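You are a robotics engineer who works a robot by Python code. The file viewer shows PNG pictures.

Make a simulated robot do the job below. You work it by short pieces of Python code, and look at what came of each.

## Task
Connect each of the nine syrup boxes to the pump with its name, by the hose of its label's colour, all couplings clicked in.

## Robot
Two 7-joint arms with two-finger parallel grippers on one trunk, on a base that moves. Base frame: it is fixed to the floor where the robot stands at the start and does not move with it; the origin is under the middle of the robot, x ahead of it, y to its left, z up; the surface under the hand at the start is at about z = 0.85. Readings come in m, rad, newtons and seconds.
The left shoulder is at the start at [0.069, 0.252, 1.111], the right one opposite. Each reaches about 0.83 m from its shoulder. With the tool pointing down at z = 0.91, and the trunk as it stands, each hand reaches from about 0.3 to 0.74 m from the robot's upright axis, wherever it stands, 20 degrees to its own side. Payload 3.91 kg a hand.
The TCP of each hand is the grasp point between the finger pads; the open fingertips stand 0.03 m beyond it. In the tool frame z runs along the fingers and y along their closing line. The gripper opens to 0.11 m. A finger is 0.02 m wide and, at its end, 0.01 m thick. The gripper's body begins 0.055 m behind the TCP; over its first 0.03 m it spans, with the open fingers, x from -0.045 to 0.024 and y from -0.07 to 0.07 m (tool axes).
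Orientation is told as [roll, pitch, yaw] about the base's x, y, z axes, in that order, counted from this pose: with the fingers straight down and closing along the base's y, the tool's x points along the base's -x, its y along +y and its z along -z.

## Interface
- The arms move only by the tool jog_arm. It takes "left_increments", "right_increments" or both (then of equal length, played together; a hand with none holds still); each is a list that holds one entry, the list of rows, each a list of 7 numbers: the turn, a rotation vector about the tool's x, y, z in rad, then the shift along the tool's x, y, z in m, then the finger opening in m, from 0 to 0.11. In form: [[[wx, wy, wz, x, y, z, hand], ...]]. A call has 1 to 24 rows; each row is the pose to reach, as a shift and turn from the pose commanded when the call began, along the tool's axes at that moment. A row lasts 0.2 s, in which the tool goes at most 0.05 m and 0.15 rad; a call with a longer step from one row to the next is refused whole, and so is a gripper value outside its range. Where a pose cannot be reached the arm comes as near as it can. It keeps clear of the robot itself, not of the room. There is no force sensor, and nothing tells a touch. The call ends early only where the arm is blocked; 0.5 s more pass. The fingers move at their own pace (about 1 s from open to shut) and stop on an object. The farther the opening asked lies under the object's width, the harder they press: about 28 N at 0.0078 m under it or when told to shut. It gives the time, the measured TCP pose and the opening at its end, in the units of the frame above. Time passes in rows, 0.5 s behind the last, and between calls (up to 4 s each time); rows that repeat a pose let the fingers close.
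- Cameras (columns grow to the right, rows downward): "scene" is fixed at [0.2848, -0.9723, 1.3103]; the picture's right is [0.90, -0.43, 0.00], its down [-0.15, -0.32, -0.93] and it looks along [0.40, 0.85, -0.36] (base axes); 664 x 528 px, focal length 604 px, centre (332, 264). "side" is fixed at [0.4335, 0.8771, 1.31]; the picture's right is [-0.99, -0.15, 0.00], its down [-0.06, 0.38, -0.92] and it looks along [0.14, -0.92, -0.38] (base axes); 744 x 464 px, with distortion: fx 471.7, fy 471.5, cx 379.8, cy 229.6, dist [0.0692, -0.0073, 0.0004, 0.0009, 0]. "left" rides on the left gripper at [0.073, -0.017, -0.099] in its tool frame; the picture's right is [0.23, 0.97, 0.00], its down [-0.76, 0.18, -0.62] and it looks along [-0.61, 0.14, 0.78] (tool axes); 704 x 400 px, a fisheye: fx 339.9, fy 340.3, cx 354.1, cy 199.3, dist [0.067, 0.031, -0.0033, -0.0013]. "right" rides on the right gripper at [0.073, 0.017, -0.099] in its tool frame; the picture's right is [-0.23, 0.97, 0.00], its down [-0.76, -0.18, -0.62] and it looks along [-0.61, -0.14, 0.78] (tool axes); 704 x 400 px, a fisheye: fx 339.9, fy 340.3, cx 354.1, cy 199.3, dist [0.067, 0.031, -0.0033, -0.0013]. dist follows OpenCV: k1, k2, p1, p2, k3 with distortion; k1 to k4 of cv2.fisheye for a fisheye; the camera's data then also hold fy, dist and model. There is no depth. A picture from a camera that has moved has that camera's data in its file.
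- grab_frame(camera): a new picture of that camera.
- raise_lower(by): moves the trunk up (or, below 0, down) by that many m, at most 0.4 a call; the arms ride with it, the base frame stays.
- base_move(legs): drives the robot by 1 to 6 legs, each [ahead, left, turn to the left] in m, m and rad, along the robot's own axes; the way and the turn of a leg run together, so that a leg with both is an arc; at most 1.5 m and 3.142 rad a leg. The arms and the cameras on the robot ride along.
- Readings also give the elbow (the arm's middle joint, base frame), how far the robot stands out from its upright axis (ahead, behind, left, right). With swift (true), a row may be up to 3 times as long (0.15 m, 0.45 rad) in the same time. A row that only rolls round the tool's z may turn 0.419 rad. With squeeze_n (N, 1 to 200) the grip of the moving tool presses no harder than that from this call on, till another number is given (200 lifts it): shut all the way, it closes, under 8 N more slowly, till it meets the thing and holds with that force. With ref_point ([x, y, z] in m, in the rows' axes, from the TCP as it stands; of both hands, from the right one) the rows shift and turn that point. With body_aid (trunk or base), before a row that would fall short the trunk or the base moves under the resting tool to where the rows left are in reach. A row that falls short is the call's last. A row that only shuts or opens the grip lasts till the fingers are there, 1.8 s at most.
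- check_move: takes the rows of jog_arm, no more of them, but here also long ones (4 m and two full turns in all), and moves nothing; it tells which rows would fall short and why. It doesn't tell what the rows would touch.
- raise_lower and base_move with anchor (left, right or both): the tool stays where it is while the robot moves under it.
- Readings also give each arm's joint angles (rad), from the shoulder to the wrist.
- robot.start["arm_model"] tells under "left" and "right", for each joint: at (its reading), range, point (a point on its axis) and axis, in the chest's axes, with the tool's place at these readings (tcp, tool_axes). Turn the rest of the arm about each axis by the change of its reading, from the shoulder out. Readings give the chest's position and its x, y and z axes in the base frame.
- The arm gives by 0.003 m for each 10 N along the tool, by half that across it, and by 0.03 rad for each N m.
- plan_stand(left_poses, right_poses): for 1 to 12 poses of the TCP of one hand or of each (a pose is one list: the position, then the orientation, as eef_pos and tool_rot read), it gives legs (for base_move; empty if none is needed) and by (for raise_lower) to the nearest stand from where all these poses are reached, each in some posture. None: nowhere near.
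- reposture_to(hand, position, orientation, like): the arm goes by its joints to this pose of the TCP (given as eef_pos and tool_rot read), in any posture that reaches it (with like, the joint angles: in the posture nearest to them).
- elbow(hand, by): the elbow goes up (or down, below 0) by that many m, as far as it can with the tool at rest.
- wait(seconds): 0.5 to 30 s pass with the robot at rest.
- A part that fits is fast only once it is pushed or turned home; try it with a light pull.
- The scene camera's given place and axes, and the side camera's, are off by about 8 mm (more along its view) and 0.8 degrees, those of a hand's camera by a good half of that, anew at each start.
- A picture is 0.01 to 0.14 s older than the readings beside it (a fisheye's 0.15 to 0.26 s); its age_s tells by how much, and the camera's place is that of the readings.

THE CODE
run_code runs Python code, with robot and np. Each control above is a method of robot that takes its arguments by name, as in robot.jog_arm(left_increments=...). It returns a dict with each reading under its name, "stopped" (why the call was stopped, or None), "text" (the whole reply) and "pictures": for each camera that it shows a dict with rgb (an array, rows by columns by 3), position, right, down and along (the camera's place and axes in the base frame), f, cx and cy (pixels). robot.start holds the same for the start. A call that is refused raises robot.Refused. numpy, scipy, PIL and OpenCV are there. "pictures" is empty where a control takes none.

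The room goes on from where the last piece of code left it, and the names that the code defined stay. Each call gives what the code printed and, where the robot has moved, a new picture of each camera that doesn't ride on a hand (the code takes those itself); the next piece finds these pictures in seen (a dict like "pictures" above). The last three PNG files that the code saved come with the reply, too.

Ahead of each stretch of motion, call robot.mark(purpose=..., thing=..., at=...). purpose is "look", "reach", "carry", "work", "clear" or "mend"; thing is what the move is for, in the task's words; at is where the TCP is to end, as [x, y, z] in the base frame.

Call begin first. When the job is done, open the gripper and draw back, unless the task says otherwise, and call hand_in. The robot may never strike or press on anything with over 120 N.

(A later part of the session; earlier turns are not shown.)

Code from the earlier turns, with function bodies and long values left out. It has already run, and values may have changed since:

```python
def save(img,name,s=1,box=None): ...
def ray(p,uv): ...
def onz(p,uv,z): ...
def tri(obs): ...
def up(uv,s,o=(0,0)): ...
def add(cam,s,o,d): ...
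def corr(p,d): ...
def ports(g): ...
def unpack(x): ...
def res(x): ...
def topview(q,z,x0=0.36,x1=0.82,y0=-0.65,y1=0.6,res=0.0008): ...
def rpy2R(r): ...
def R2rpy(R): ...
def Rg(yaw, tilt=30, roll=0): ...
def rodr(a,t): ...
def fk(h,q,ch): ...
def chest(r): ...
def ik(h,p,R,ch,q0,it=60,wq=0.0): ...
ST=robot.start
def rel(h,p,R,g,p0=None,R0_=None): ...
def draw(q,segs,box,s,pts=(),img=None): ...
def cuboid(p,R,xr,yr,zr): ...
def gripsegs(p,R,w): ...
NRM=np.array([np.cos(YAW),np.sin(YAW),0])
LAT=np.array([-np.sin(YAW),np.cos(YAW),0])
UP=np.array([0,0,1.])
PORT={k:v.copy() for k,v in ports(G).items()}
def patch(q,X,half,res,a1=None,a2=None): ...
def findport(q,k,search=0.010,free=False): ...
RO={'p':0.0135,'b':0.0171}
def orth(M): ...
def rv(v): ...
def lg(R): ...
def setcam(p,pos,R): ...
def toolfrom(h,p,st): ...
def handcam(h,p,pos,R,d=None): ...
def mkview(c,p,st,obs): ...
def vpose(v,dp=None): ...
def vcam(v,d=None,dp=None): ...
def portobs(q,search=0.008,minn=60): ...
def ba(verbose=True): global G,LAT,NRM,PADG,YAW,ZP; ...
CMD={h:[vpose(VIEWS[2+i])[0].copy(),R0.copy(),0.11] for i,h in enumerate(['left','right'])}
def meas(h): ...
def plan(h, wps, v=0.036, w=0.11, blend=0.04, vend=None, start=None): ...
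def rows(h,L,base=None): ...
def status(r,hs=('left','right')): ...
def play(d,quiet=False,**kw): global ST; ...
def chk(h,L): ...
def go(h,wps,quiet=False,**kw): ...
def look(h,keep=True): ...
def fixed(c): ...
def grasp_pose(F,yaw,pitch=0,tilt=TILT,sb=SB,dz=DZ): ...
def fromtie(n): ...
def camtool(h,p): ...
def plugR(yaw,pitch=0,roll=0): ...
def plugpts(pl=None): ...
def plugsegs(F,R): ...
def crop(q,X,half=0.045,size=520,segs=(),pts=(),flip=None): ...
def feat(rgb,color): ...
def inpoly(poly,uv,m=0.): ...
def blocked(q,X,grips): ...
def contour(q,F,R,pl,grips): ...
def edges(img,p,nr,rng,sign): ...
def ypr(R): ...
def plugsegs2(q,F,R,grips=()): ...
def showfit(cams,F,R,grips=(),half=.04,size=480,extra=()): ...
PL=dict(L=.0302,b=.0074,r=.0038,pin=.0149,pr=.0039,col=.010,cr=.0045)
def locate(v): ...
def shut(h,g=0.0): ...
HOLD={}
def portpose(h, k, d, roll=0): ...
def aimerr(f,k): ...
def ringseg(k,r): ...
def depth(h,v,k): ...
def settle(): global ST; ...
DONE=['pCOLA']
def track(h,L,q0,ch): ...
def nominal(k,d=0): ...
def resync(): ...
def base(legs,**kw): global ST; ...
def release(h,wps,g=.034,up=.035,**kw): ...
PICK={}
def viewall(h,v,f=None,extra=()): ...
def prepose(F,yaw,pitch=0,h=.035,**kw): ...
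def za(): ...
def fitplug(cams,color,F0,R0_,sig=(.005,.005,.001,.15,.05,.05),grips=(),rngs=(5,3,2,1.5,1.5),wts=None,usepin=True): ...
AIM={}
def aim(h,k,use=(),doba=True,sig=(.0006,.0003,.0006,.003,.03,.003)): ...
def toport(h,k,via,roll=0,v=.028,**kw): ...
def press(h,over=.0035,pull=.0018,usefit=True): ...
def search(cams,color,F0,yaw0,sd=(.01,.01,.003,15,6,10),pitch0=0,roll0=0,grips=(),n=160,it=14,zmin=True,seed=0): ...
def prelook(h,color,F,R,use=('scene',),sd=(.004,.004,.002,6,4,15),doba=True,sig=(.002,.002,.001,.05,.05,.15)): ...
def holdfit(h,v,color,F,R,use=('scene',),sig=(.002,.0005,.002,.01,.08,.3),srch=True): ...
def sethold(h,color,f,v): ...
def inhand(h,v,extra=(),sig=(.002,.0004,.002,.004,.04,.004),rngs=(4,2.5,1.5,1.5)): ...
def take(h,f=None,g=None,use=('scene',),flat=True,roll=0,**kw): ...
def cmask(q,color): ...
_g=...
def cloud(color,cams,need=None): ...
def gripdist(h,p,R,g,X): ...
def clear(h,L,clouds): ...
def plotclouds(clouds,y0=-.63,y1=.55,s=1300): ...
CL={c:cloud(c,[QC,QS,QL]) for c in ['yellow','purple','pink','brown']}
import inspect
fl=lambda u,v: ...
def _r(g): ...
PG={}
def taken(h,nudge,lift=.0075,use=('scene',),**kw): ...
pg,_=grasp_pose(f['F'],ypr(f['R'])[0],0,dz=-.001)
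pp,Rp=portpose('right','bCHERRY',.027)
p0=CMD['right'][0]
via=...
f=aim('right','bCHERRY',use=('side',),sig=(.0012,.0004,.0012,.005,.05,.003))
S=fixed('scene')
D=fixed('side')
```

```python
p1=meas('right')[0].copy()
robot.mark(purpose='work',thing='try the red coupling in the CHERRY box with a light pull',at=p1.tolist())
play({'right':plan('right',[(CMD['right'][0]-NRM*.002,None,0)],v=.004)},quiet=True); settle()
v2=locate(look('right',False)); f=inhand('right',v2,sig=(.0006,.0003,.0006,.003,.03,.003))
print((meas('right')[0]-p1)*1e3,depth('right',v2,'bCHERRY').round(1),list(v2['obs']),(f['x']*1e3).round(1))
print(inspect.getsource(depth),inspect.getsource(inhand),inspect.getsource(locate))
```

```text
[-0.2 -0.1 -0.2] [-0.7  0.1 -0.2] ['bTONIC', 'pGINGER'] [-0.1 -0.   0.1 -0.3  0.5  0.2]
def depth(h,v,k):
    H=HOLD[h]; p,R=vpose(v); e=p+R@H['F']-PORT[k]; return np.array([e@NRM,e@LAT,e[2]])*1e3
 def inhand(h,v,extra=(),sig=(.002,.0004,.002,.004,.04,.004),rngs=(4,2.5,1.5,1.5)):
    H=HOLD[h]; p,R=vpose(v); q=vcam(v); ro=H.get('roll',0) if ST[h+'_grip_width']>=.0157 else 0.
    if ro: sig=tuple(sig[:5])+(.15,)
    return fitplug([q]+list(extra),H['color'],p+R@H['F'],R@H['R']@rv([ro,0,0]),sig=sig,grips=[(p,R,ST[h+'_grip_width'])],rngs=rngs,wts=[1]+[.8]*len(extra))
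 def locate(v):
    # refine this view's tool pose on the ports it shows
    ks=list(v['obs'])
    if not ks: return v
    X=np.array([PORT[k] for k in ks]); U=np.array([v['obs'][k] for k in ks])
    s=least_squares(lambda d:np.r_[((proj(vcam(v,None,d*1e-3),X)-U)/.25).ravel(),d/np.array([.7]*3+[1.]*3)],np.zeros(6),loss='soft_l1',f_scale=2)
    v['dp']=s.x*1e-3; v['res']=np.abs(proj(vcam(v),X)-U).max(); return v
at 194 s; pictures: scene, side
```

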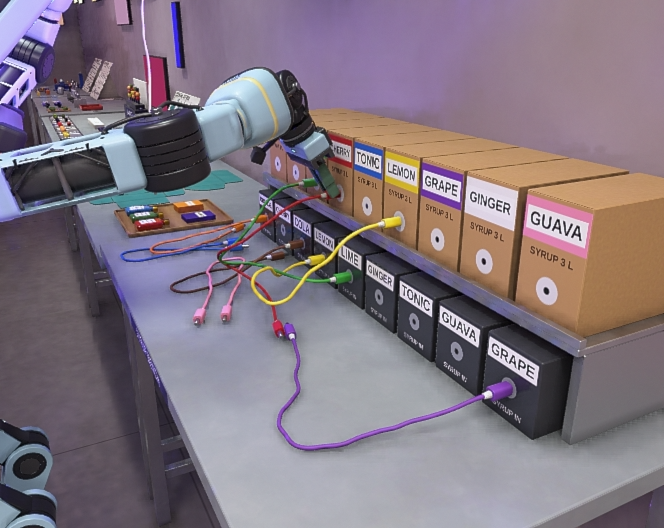

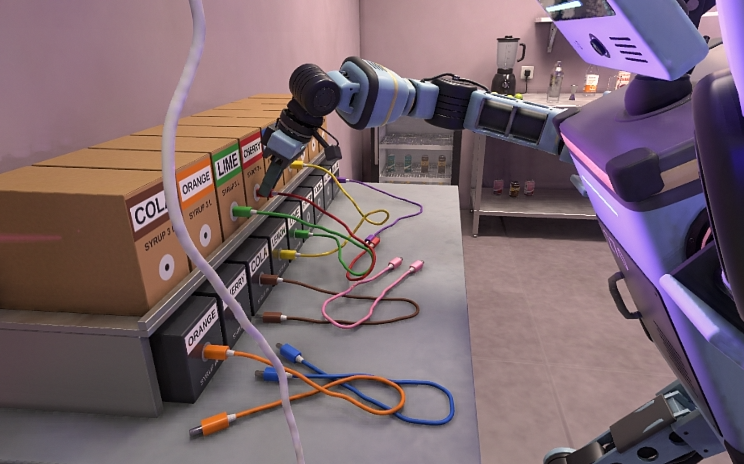

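```python
DONE.append('bCHERRY')
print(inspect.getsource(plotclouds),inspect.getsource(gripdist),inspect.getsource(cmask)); print(_g.min(0),_g.max(0),len(_g))
S=fixed('scene'); D=fixed('side')
for c in ['yellow','green','red','pink','purple']: CL[c]=cloud(c,[S,D]); print(c,len(CL[c]))
for nm,c,F0,y0 in [('Ra','red',(0.59,-0.14),-100),('P2','purple',(0.612,-0.12),85)]:
    f0=search([S,D],c,[*F0,za()+.001],y0,sd=(.006,.006,.001,8,2,10),n=120,it=12)
    f=fitplug([S,D],c,f0['F'],f0['R'],sig=(.002,.002,.0005,.05,.03,.15),rngs=(3,2,1.5,1.5))
    PG[nm]=f; print(nm,f0['F'],ypr(f0['R']),'%.2f'%f0['score'],'|',f['F'],ypr(f['R']),f['med'])
save(np.hstack([showfit([S,D],PG[k]['F'],PG[k]['R'],size=350,half=.05) for k in ['Ra','P2']]),'a.png')
```

```text
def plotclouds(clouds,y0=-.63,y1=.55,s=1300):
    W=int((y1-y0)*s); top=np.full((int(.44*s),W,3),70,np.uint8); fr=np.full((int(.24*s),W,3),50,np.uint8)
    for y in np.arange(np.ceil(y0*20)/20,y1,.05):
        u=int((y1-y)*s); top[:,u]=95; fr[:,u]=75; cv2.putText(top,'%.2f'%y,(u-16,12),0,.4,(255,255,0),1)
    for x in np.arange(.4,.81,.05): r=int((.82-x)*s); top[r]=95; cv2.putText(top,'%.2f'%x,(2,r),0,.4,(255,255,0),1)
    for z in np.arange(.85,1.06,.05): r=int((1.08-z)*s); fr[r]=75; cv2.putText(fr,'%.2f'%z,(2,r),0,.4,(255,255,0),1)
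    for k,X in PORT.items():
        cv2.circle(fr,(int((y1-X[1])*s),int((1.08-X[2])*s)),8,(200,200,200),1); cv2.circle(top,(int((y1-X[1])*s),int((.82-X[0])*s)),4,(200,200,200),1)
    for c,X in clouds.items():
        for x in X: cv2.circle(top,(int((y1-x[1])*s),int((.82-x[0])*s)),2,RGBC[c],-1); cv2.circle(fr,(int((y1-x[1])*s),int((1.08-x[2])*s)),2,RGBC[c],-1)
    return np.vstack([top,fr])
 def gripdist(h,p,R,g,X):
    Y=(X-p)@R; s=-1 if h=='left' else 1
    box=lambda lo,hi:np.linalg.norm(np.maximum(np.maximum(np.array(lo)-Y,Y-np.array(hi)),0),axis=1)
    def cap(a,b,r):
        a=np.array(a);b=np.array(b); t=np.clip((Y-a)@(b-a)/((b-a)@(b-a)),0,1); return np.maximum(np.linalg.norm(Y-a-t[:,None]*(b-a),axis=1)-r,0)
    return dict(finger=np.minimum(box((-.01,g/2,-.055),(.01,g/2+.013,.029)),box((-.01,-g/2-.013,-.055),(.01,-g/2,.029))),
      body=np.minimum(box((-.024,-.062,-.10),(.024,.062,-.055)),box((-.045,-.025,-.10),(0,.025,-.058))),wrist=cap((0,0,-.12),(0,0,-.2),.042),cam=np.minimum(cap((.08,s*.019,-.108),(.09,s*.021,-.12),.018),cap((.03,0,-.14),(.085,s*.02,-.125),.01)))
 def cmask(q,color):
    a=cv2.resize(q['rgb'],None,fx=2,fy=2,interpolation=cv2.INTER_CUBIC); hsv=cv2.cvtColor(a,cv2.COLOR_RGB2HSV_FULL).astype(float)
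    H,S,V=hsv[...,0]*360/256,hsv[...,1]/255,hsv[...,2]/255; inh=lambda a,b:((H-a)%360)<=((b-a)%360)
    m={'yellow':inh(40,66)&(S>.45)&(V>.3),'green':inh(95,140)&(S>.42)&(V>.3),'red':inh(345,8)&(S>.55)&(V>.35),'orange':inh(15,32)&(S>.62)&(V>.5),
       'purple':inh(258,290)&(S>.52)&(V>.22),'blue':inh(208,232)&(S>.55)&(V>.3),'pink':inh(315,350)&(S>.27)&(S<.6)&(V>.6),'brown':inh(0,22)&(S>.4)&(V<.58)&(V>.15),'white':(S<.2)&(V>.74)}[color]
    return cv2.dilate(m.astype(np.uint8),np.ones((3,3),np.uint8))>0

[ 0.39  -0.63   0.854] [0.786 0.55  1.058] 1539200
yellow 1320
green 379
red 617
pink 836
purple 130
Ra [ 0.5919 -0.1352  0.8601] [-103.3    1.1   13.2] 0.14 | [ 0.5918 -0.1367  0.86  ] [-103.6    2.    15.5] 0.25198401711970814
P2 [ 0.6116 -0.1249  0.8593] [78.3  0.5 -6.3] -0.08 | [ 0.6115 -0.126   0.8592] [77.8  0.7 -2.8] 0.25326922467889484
at 194 s; pictures: a.png
```

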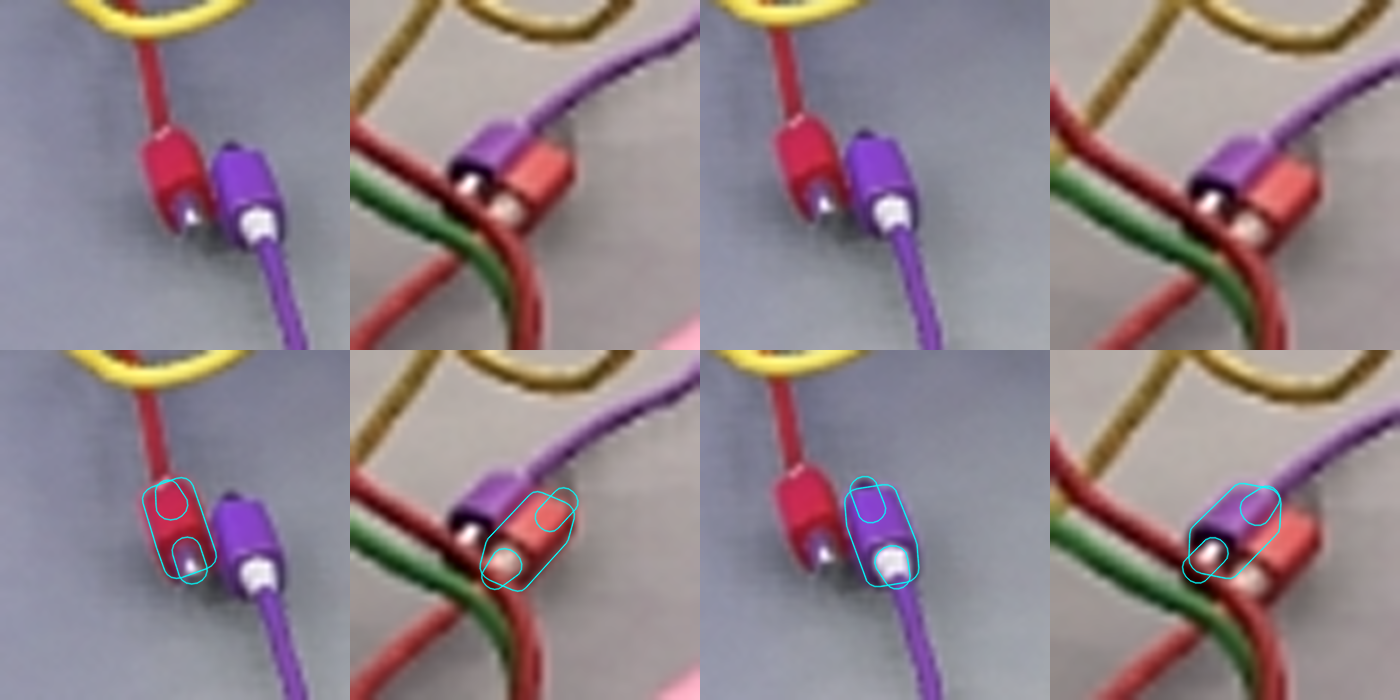

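```python
save(plotclouds({c:CL[c] for c in ['pink','purple','red','green','yellow']},y0=-.35,y1=.3,s=1800),'a.png')
for nm in ['Ra','P2']:
    y=ypr(PG[nm]['R'])[0]
    for t in (30,38):
        pg,R=grasp_pose(PG[nm]['F'],y,0,tilt=t); print(nm,t,pg)
        clear('right',[(pg,R,.022)],{c:CL[c][CL[c][:,2]>.875] for c in ['yellow','green','red']})
Y=CL['yellow']; 
for x in np.arange(.56,.76,.015):
    m=(abs(Y[:,0]-x)<.004); Z=Y[m]
    if len(Z)==0: continue
    from scipy.cluster.hierarchy import fclusterdata
    lab=fclusterdata(Z,.012,'distance') if len(Z)>1 else np.ones(1)
    print('%.3f'%x,[Z[lab==l].mean(0)[1:].round(3).tolist() for l in set(lab)])
```

```text
Traceback (most recent call last):
  File "code80", line 1, in <module>
    save(plotclouds({c:CL[c] for c in ['pink','purple','red','green','yellow']},y0=-.35,y1=.3,s=1800),'a.png')
         ~~~~~~~~~~^^^^^^^^^^^^^^^^^^^^^^^^^^^^^^^^^^^^^^^^^^^^^^^^^^^^^^^^^^^^^^^^^^^^^^^^^^^^^^^^^^
  File "code37", line 32, in plotclouds
    u=int((y1-y)*s); top[:,u]=95; fr[:,u]=75; cv2.putText(top,'%.2f'%y,(u-16,12),0,.4,(255,255,0),1)
                     ~~~^^^^^
IndexError: index 1169 is out of bounds for axis 1 with size 1169
at 194 s; pictures: none, as the robot has not moved
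```

```python
save(plotclouds({c:CL[c] for c in ['pink','purple','red','green','yellow']},y0=-.33,y1=.3,s=1800),'a.png')
for nm in ['Ra','P2']:
    y=ypr(PG[nm]['R'])[0]
    for t in (30,38):
        pg,R=grasp_pose(PG[nm]['F'],y,0,tilt=t); print(nm,t,pg)
        clear('right',[(pg,R,.022)],{c:CL[c][CL[c][:,2]>.875] for c in ['yellow','green','red']})
from scipy.cluster.hierarchy import fclusterdata
def slices(Y,xs):
  for x in xs:
    m=(abs(Y[:,0]-x)<.004); Z=Y[m]
    if len(Z)==0: continue
    lab=fclusterdata(Z,.012,'distance') if len(Z)>1 else np.ones(1)
    print('%.3f'%x,[Z[lab==l].mean(0)[1:].round(3).tolist() for l in set(lab)])
slices(CL['yellow'],np.arange(.56,.76,.015))
```

```text
Ra 30 [ 0.5986 -0.1086  0.884 ]
yellow {'finger': (2, 0), 'body': (0, 0), 'wrist': (0, 0), 'cam': (5, 0)} of 1
green {'finger': (46, 0), 'body': (21, 0), 'wrist': (40, 0), 'cam': (10, 0)} of 1
red {'finger': (5, 0), 'body': (30, 0), 'wrist': (42, 0), 'cam': (33, 0)} of 1
Ra 38 [ 0.5994 -0.1052  0.8816]
yellow {'finger': (4, 0), 'body': (0, 0), 'wrist': (0, 0), 'cam': (0, 0)} of 1
green {'finger': (36, 0), 'body': (10, 0), 'wrist': (22, 0), 'cam': (0, 0)} of 1
red {'finger': (5, 0), 'body': (16, 0), 'wrist': (20, 0), 'cam': (31, 0)} of 1
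P2 30 [ 0.6053 -0.1544  0.8832]
yellow {'finger': (0, 0), 'body': (7, 0), 'wrist': (33, 0), 'cam': (85, 0)} of 1
green {'finger': (95, 0), 'body': (105, 0), 'wrist': (147, 0), 'cam': (211, 0)} of 1
red {'finger': (26, 0), 'body': (83, 0), 'wrist': (111, 0), 'cam': (160, 0)} of 1
P2 38 [ 0.6046 -0.1578  0.8808]
yellow {'finger': (4, 0), 'body': (9, 0), 'wrist': (36, 0), 'cam': (94, 0)} of 1
green {'finger': (95, 0), 'body': (114, 0), 'wrist': (158, 0), 'cam': (221, 0)} of 1
red {'finger': (27, 0), 'body': (88, 0), 'wrist': (116, 0), 'cam': (164, 0)} of 1
0.560 [[-0.1, 0.946]]
0.575 [[-0.091, 0.953], [-0.066, 0.932], [-0.162, 0.926], [-0.116, 0.913]]
0.590 [[-0.08, 0.954], [-0.054, 0.938], [-0.034, 0.95], [-0.163, 0.926], [-0.124, 0.908]]
0.605 [[-0.07, 0.945], [-0.154, 0.926], [-0.129, 0.91]]
0.620 [[0.019, 1.015], [-0.127, 0.919], [-0.094, 0.948], [-0.058, 0.932]]
0.635 [[0.0, 0.911], [-0.133, 0.941], [-0.105, 0.961]]
0.650 [[-0.136, 0.957], [-0.116, 0.967], [-0.058, 0.887], [0.012, 0.898], [-0.002, 0.902]]
0.665 [[0.172, 0.961], [-0.136, 0.974], [-0.03, 0.879], [0.024, 0.898]]
0.680 [[-0.151, 0.984], [-0.011, 0.878], [0.034, 0.898]]
0.695 [[-0.159, 1.008], [0.044, 0.9], [0.005, 0.882]]
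0.710 [[-0.161, 1.016], [0.015, 0.885], [0.045, 0.899]]
0.725 [[-0.165, 1.024], [0.026, 0.889]]
0.740 [[-0.162, 1.028], [0.045, 0.899]]
0.755 [[-0.164, 1.03], [0.044, 0.899]]
at 194 s; pictures: a.png
```

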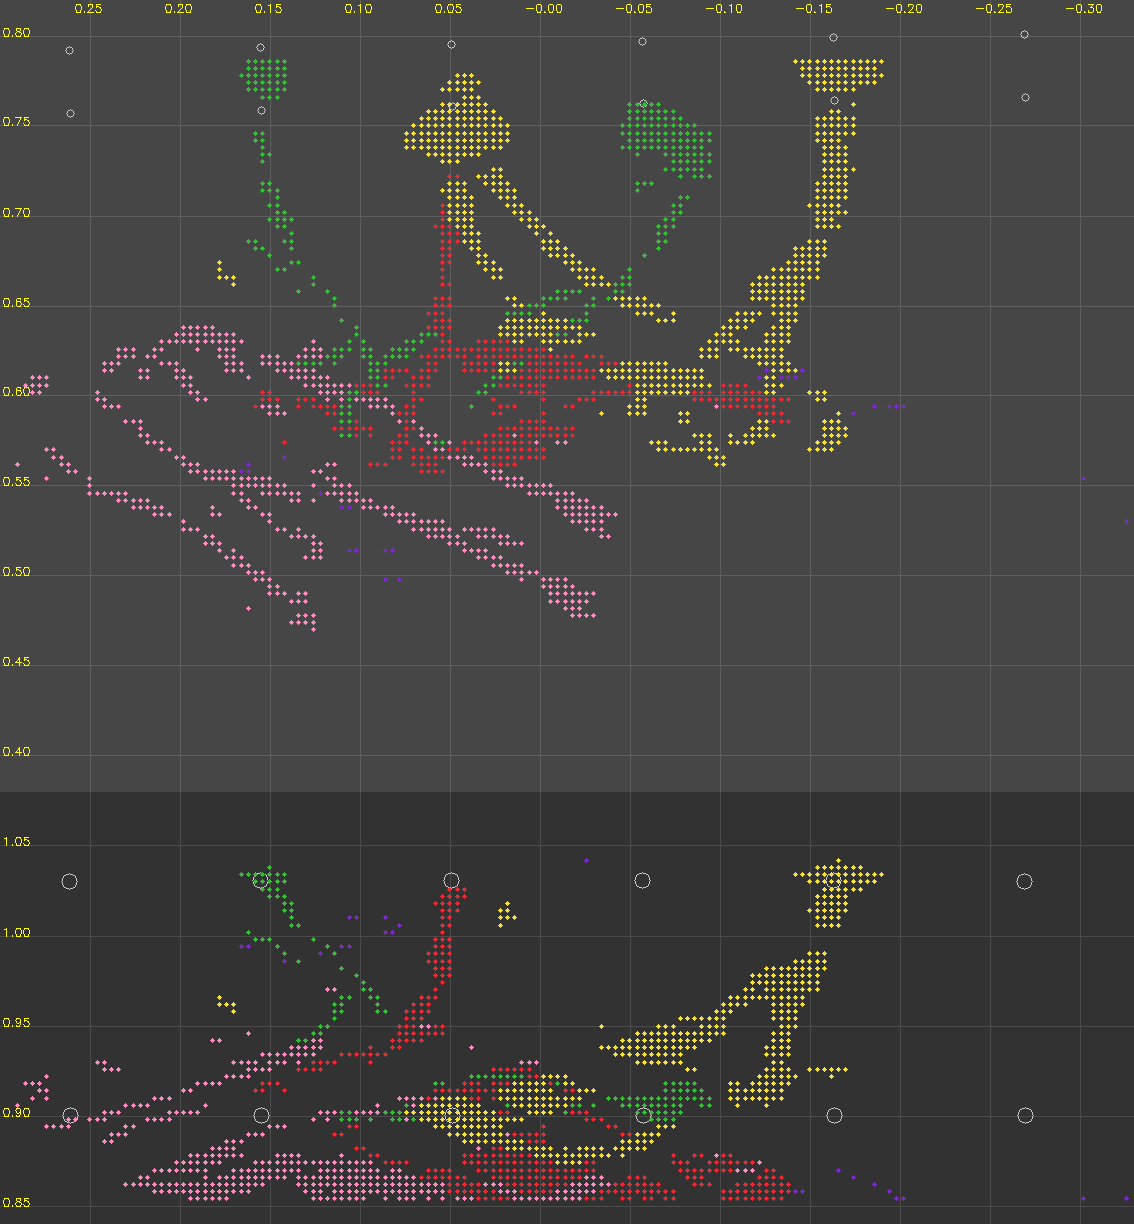

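```python
def press(h,over=.0035,pull=.0026,usefit=True):
    A=AIM[h]; k=A['k']; v=A['v']
    if usefit: sethold(h,HOLD[h]['color'],A['f'],v)
    p,R=vpose(v); H=HOLD[h]; o=CMD[h][0]-p
    tip=H['F']+H['R'][:,0]*PL['pin']*.7                      # keep the attitude; put the pin on the axis
    at=lambda d:PORT[k]-NRM*(d-PL['pin']*.7)-R@tip+o
    robot.mark(purpose='work',thing='press the %s coupling into the %s %s and try it with a light pull'%(H['color'],k[1:],'pump' if k[0]=='p' else 'box'),at=(at(0)-o).tolist())
    d0=-depth(h,v,k)[0]/1e3
    play({h:plan(h,[(at(min(.019,d0-.001)),None,0),(at(-over),None,0)],v=.006,blend=.003)},quiet=True)
    rd=lambda:((meas(h)[0]-v['pos']+p-(at(0)-o))@np.c_[NRM,LAT,UP]*1e3).round(1)
    r0=rd(); print('pressed: reading from seat',r0)
    if r0[0]<-3: print('NOT IN'); settle(); AIM[h]['v2']=locate(look(h,False)); viewall(h,AIM[h]['v2']); return False
    play({h:plan(h,[(at(pull-r0[0]/1e3),None,0)],v=.004)},quiet=True); settle()
    v2=locate(look(h,False)); f=inhand(h,v2,sig=(.0006,.0003,.0006,.003,.03,.003)); AIM[h]['v2']=v2
    print('pulled by %.1f: reading'%(pull*1e3),rd(),'face by ports',depth(h,v2,k).round(1),list(v2['obs']),'slip',(f['x']*1e3).round(1),'grip',ST[h+'_grip_width'])
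    q=vcam(v2); save(showfit([q,fixed('side'),fixed('scene')],f['F'],f['R'],size=400,extra=[ringseg(k,RO[k[0]])],half=.04),'b.png')
    return True
fP=PG['P2']; y=78; pg,Rp=grasp_pose(fP['F'],y,0,dz=-.001); a=plugR(y,0)[:,0]; pp=pg-a*.026+UP*.026
robot.mark(purpose='reach',thing='purple hose coupling',at=pp.tolist())
L=release('right',[(np.array([.68,-.02,1.13]),Rg(12),.024),(np.array([.61,-.19,1.08]),Rg(55),.024),(pp-a*.03+UP*.055,Rp,.024),(pp,Rp,.024)],g=.028,v=.036)
clear('right',L,{c:CL[c] for c in ['yellow']})
play({'right':L})
f=prelook('right','purple',fP['F'],fP['R'],use=('scene',),sd=(.002,.002,.001,3,3,5))
v=PICK['right']['v']; S=fixed('scene'); D=fixed('side')
r0=search([vcam(v),S,D],'red',PG['Ra']['F'],-103,sd=(.003,.003,.001,4,2,15),roll0=15,n=100,it=10); print('red',r0['F'],ypr(r0['R']), ((r0['F']-f['F'])@f['R']*1e3).round(1),((r0['F']+r0['R'][:,0]*.015-f['F'])@f['R']*1e3).round(1))
```

```text
yellow {'finger': (1, 16), 'body': (44, 18), 'wrist': (70, 18), 'cam': (89, 0)} of 19
right at [ 0.6    -0.1805  0.911 ] rot [ -0.2 -29.9  78.2] err mm [-0.  -0.7  0.8] deg [-0.12 -0.13  0.07] grip 0.0236 elbow [ 0.28 -0.34  1.09] q [ 1.9   1.18 -1.46  1.49  1.98 -1.28 -1.14]
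ports ['pGINGER'] dp [ 0.3 -0.6  0.  -0.  -0.  -0.2] act-cmd [ 1.1 -1.2  1.9]
search [ 0.6113 -0.1253  0.8581] [76.9 -3.2 -2.5] 0.32
plug [ 0.6113 -0.1251  0.8581] [77.7 -0.8  1.6] sd [ 1.3  0.2  0.7  7.6 14.1 37.5] med 0.16 za 0.8580
red [ 0.5915 -0.1349  0.8613] [-103.5    2.6   13.8] [-13.8  17.4   2.5] [-28.8  17.7   3. ]
at 199 s; pictures: scene, side, a.png, b.png
```

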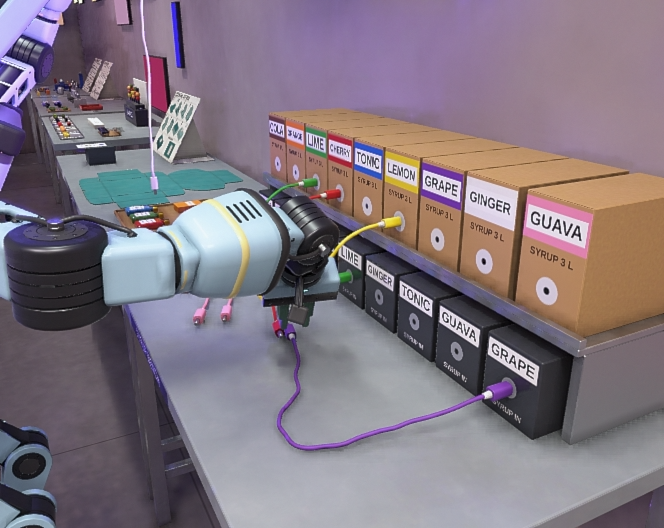

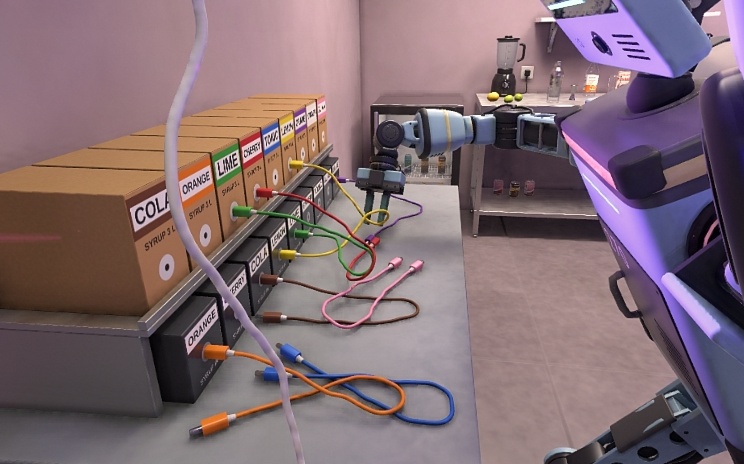

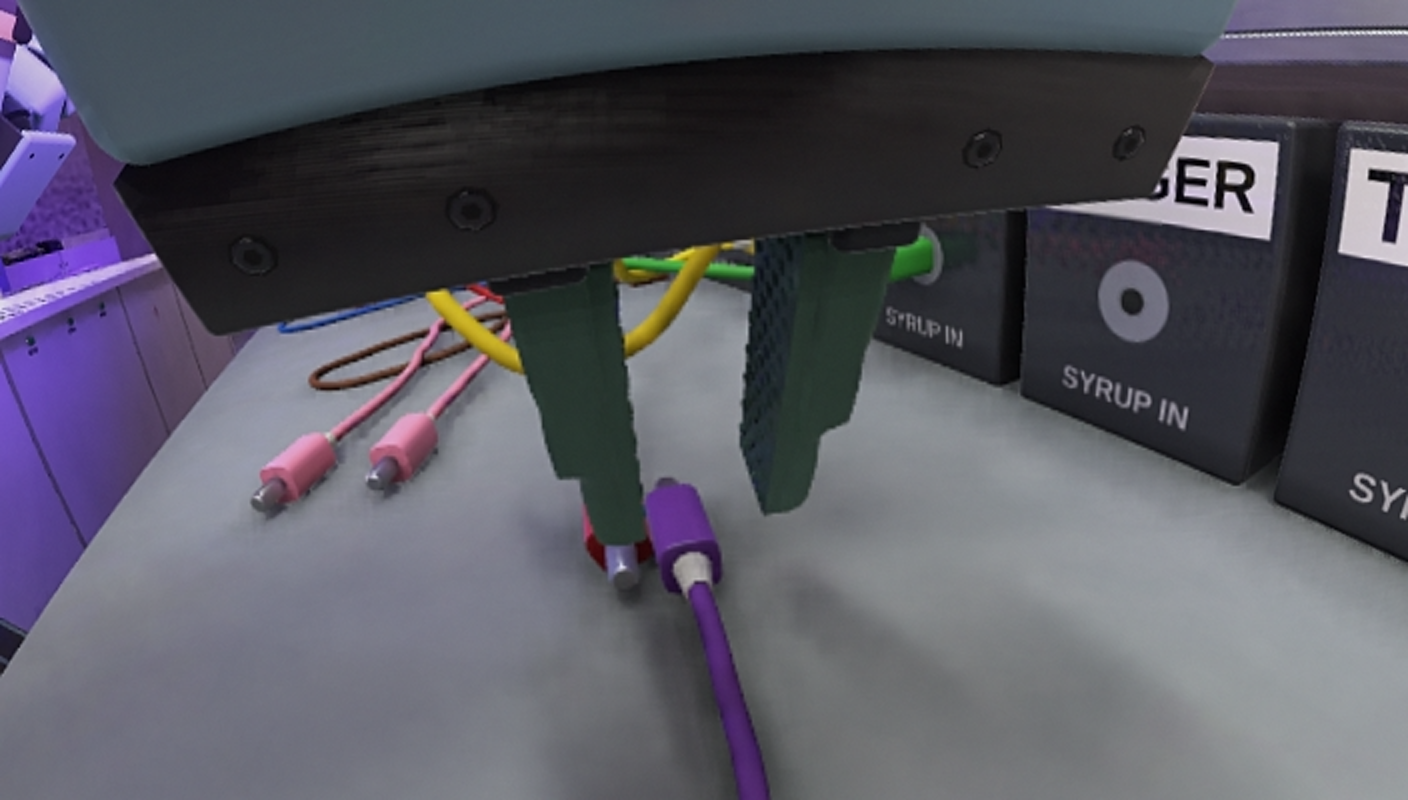

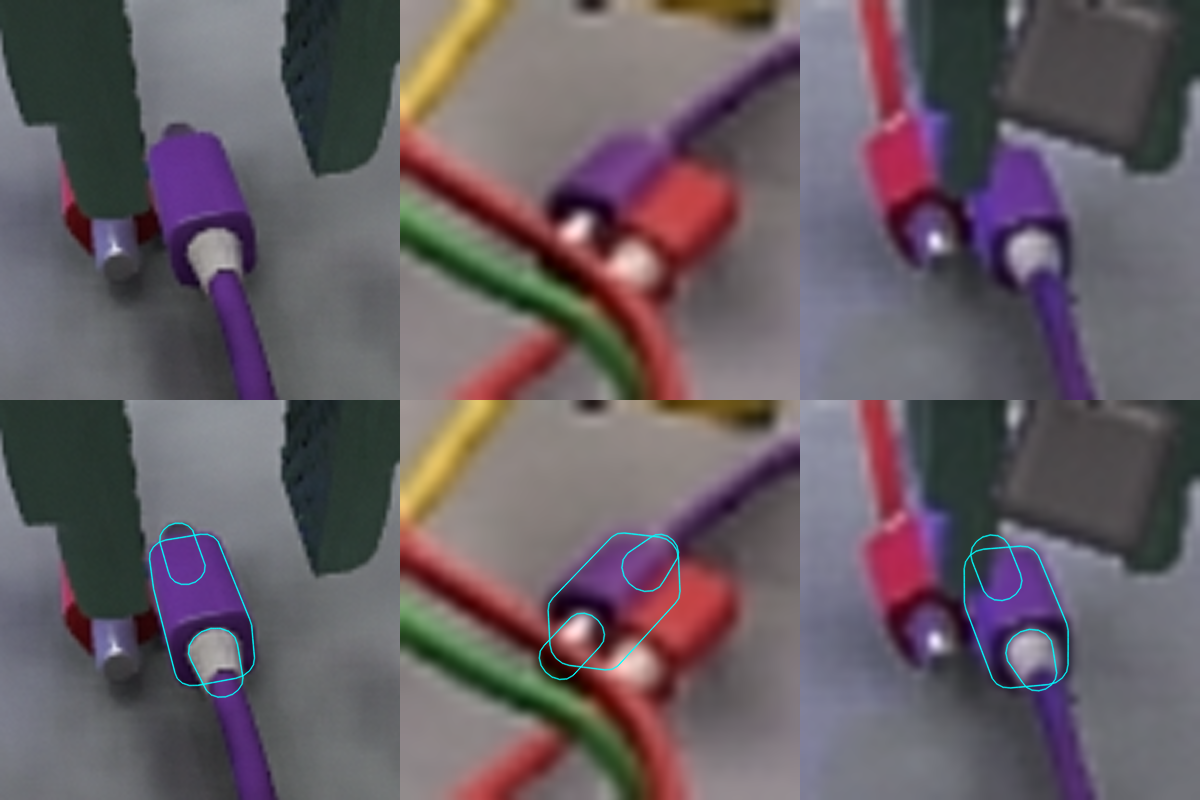

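```python
h='right'; f=PICK[h]['f']; y=ypr(f['R'])[0]; Rq=plugR(y,0); a,lat=Rq[:,0],Rq[:,1]
pg,R=grasp_pose(f['F'],y,0,dz=-.001,sb=.016); s=-lat*.0025
robot.mark(purpose='reach',thing='purple hose coupling',at=(pg+s).tolist())
o=CMD[h][0]-vpose(PICK[h]['v'])[0]
go(h,[(pg+o+s-a*.023+UP*.001,R,.024),(pg+o+s,R,.024)],v=.009,blend=.004)
f=prelook('right','purple',f['F'],f['R'],use=('scene',),sd=(.002,.002,.001,4,3,5))
p,Rt=vpose(PICK[h]['v']); print('plug in tool',((f['F']-p)@Rt*1e3).round(1))
```

```text
right at [ 0.6079 -0.1541  0.8821] rot [ -0.2 -29.8  78.2] err mm [1.8 0.7 1. ] deg [-0.24 -0.15  0.34] grip 0.0236 elbow [ 0.29 -0.33  1.08] q [ 1.84  1.13 -1.46  1.5   1.94 -1.2  -1.11]
ports ['pGINGER'] dp [ 0.3 -1.  -0.6  0.   0.2 -0.2] act-cmd [ 2.3 -0.8  0.2]
search [ 0.6175 -0.1273  0.8575] [74.3 -4.5 -2.2] -0.29
plug [ 0.6171 -0.1279  0.8579] [75.8 -0.3  0.7] sd [ 1.4  0.2  0.6  7.  11.3 32.6] med 0.15 za 0.8580
plug in tool [-13.4  -2.8  34.6]
at 201 s; pictures: scene, side, a.png, b.png
```

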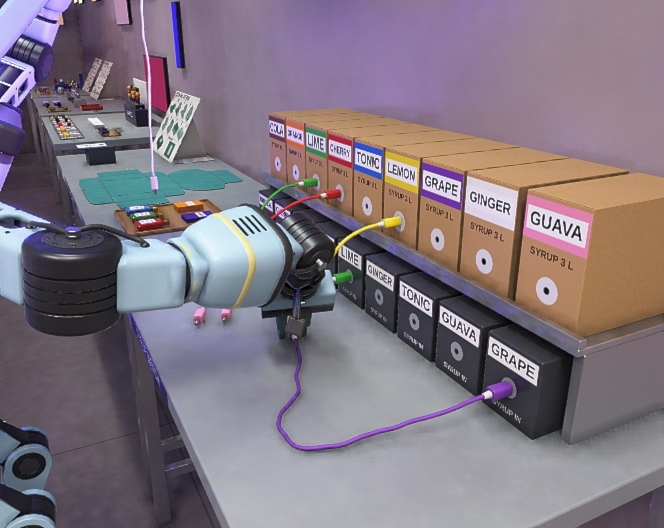

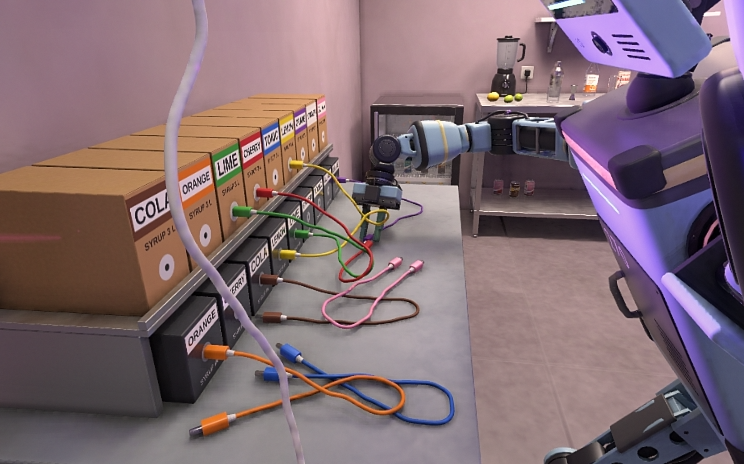

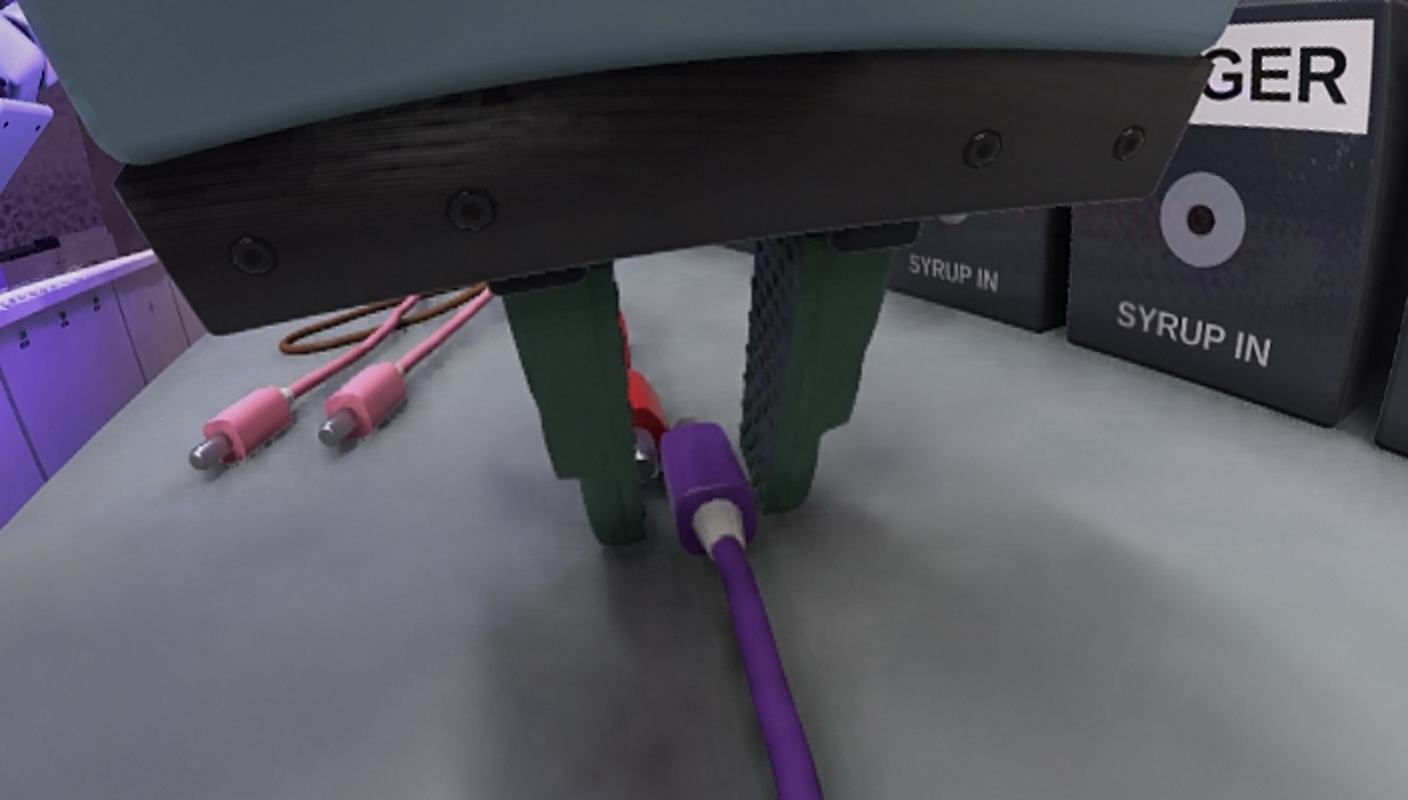

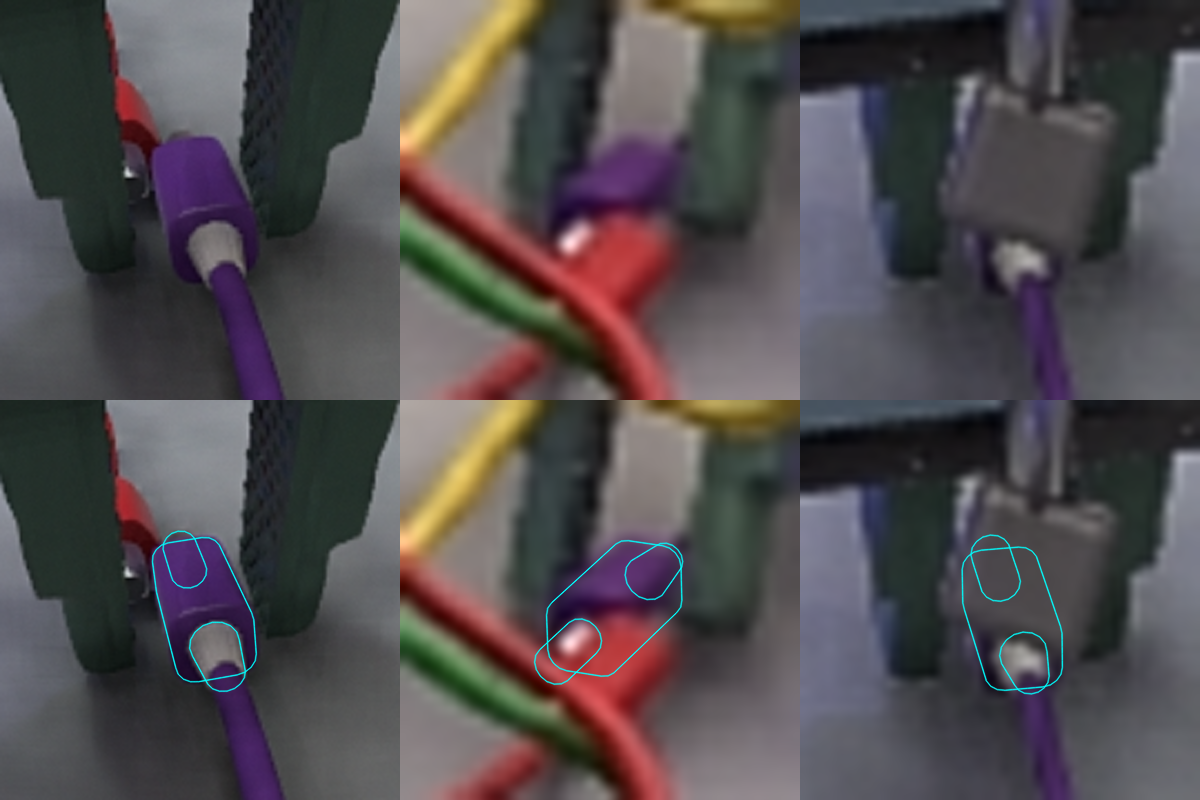

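```python
p,R,_=CMD[h]; q=p-a*.003-lat*.002
play({h:[(q,R,.024),(q,R,0.)]})
v=locate(look(h,False))
f2=holdfit(h,v,'purple',f['F'],f['R'],('side',),sig=(.002,.0005,.001,.01,.05))
print('plug',f2['F'],ypr(f2['R']),'shift',(f2['x']*1e3).round(1),'med %.2f'%f2['med']); sethold(h,'purple',f2,v); viewall(h,v,f2)
```

```text
right at [ 0.6081 -0.1591  0.8818] rot [ -0.2 -30.   77.8] err mm [ 0.7 -1.   0.7] deg [-0.08 -0.19 -0.01] grip 0.0147 elbow [ 0.29 -0.33  1.08] q [ 1.84  1.13 -1.46  1.49  1.95 -1.21 -1.11]
plug [ 0.6156 -0.1297  0.8579] [77.9  0.3 -0.1] shift [-2.1 -0.1  0.   3.  10.7  1.2] med 0.17
hold [-15.3  -0.1  35.7] tilt 29.6 roll 0
at 202 s; pictures: scene, side, a.png, b.png
```

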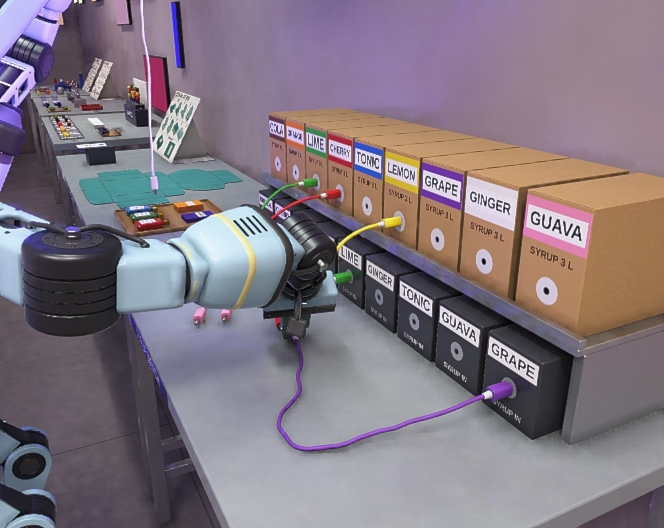

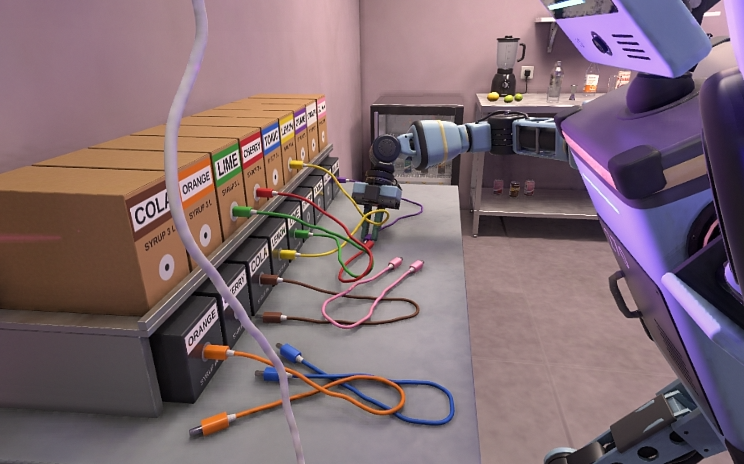

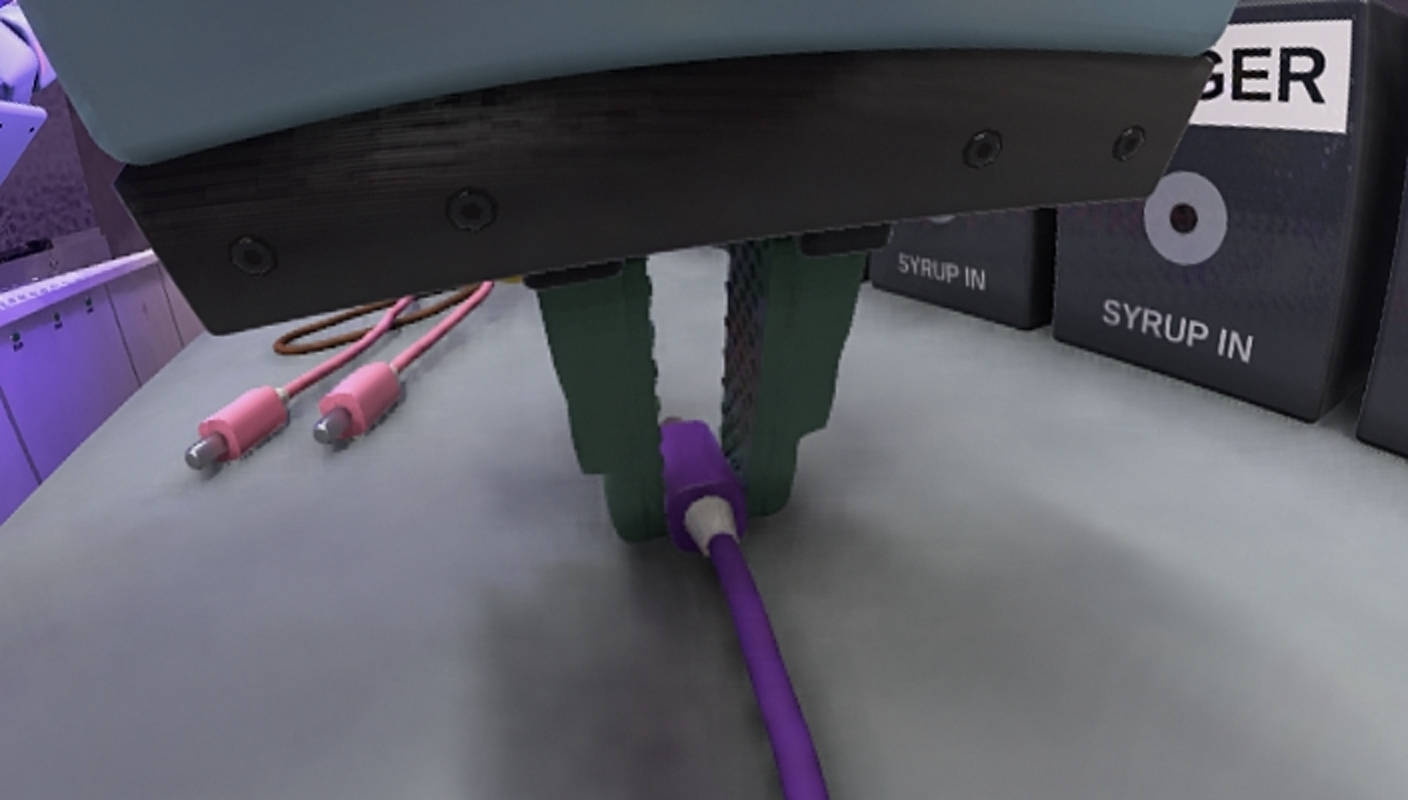

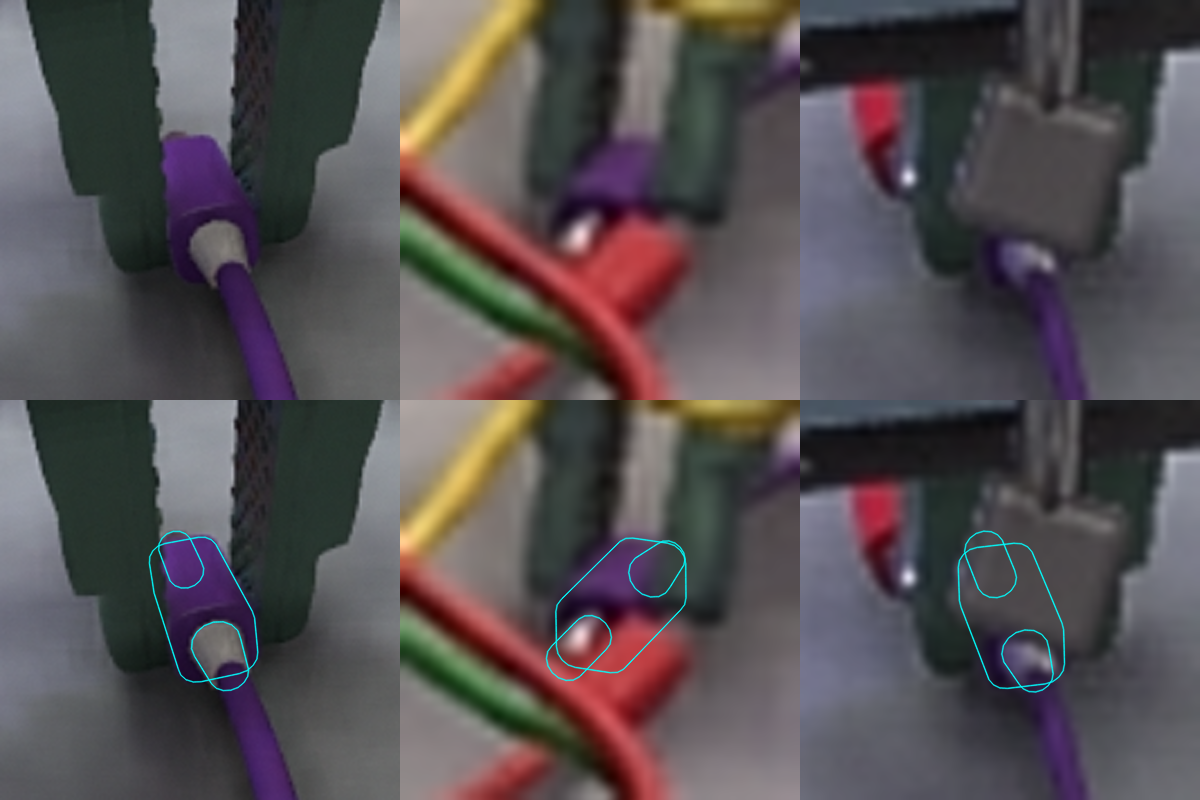

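```python
pp,Rp=portpose('right','bGRAPE',.027)
robot.mark(purpose='carry',thing='purple hose coupling to the GRAPE box',at=pp.tolist())
p0=CMD['right'][0]
via=[(p0-a*.045+UP*.03,None,0),(np.array([.605,-.26,1.0]),Rg(50),0),(np.array([.66,-.275,1.07]),Rg(8),0)]
toport('right','bGRAPE',via,v=.028)
f=aim('right','bGRAPE',use=('scene',),sig=(.0012,.0004,.0012,.005,.05,.003))
```

```text
right at [ 0.7423 -0.2712  1.0536] rot [ -0.2 -29.5   1. ] err mm [ 0.8 -1.  -0.5] deg [-0.2   0.14 -0.07] grip 0.0147 elbow [ 0.35 -0.29  1.15] q [ 2.21  0.93 -1.46  1.08  1.46 -1.3   0.14]
ports ['pGUAVA', 'bGINGER', 'bGUAVA'] dp [ 0.1  0.2  0.3  0.  -0.   0. ] act-cmd [-0.  -0.9  0.1]
aim by hold [-13.4  -1.    0.1] by fit [-14.   -1.    0.4] [ 1.1 -0.1 -0.2] shift [-0.6 -0.1  0.3  2.8  1.2 -0. ] bias [0.2 0.5 0.4 0.1] med 0.18
at 206 s; pictures: scene, side, a.png, b.png
```

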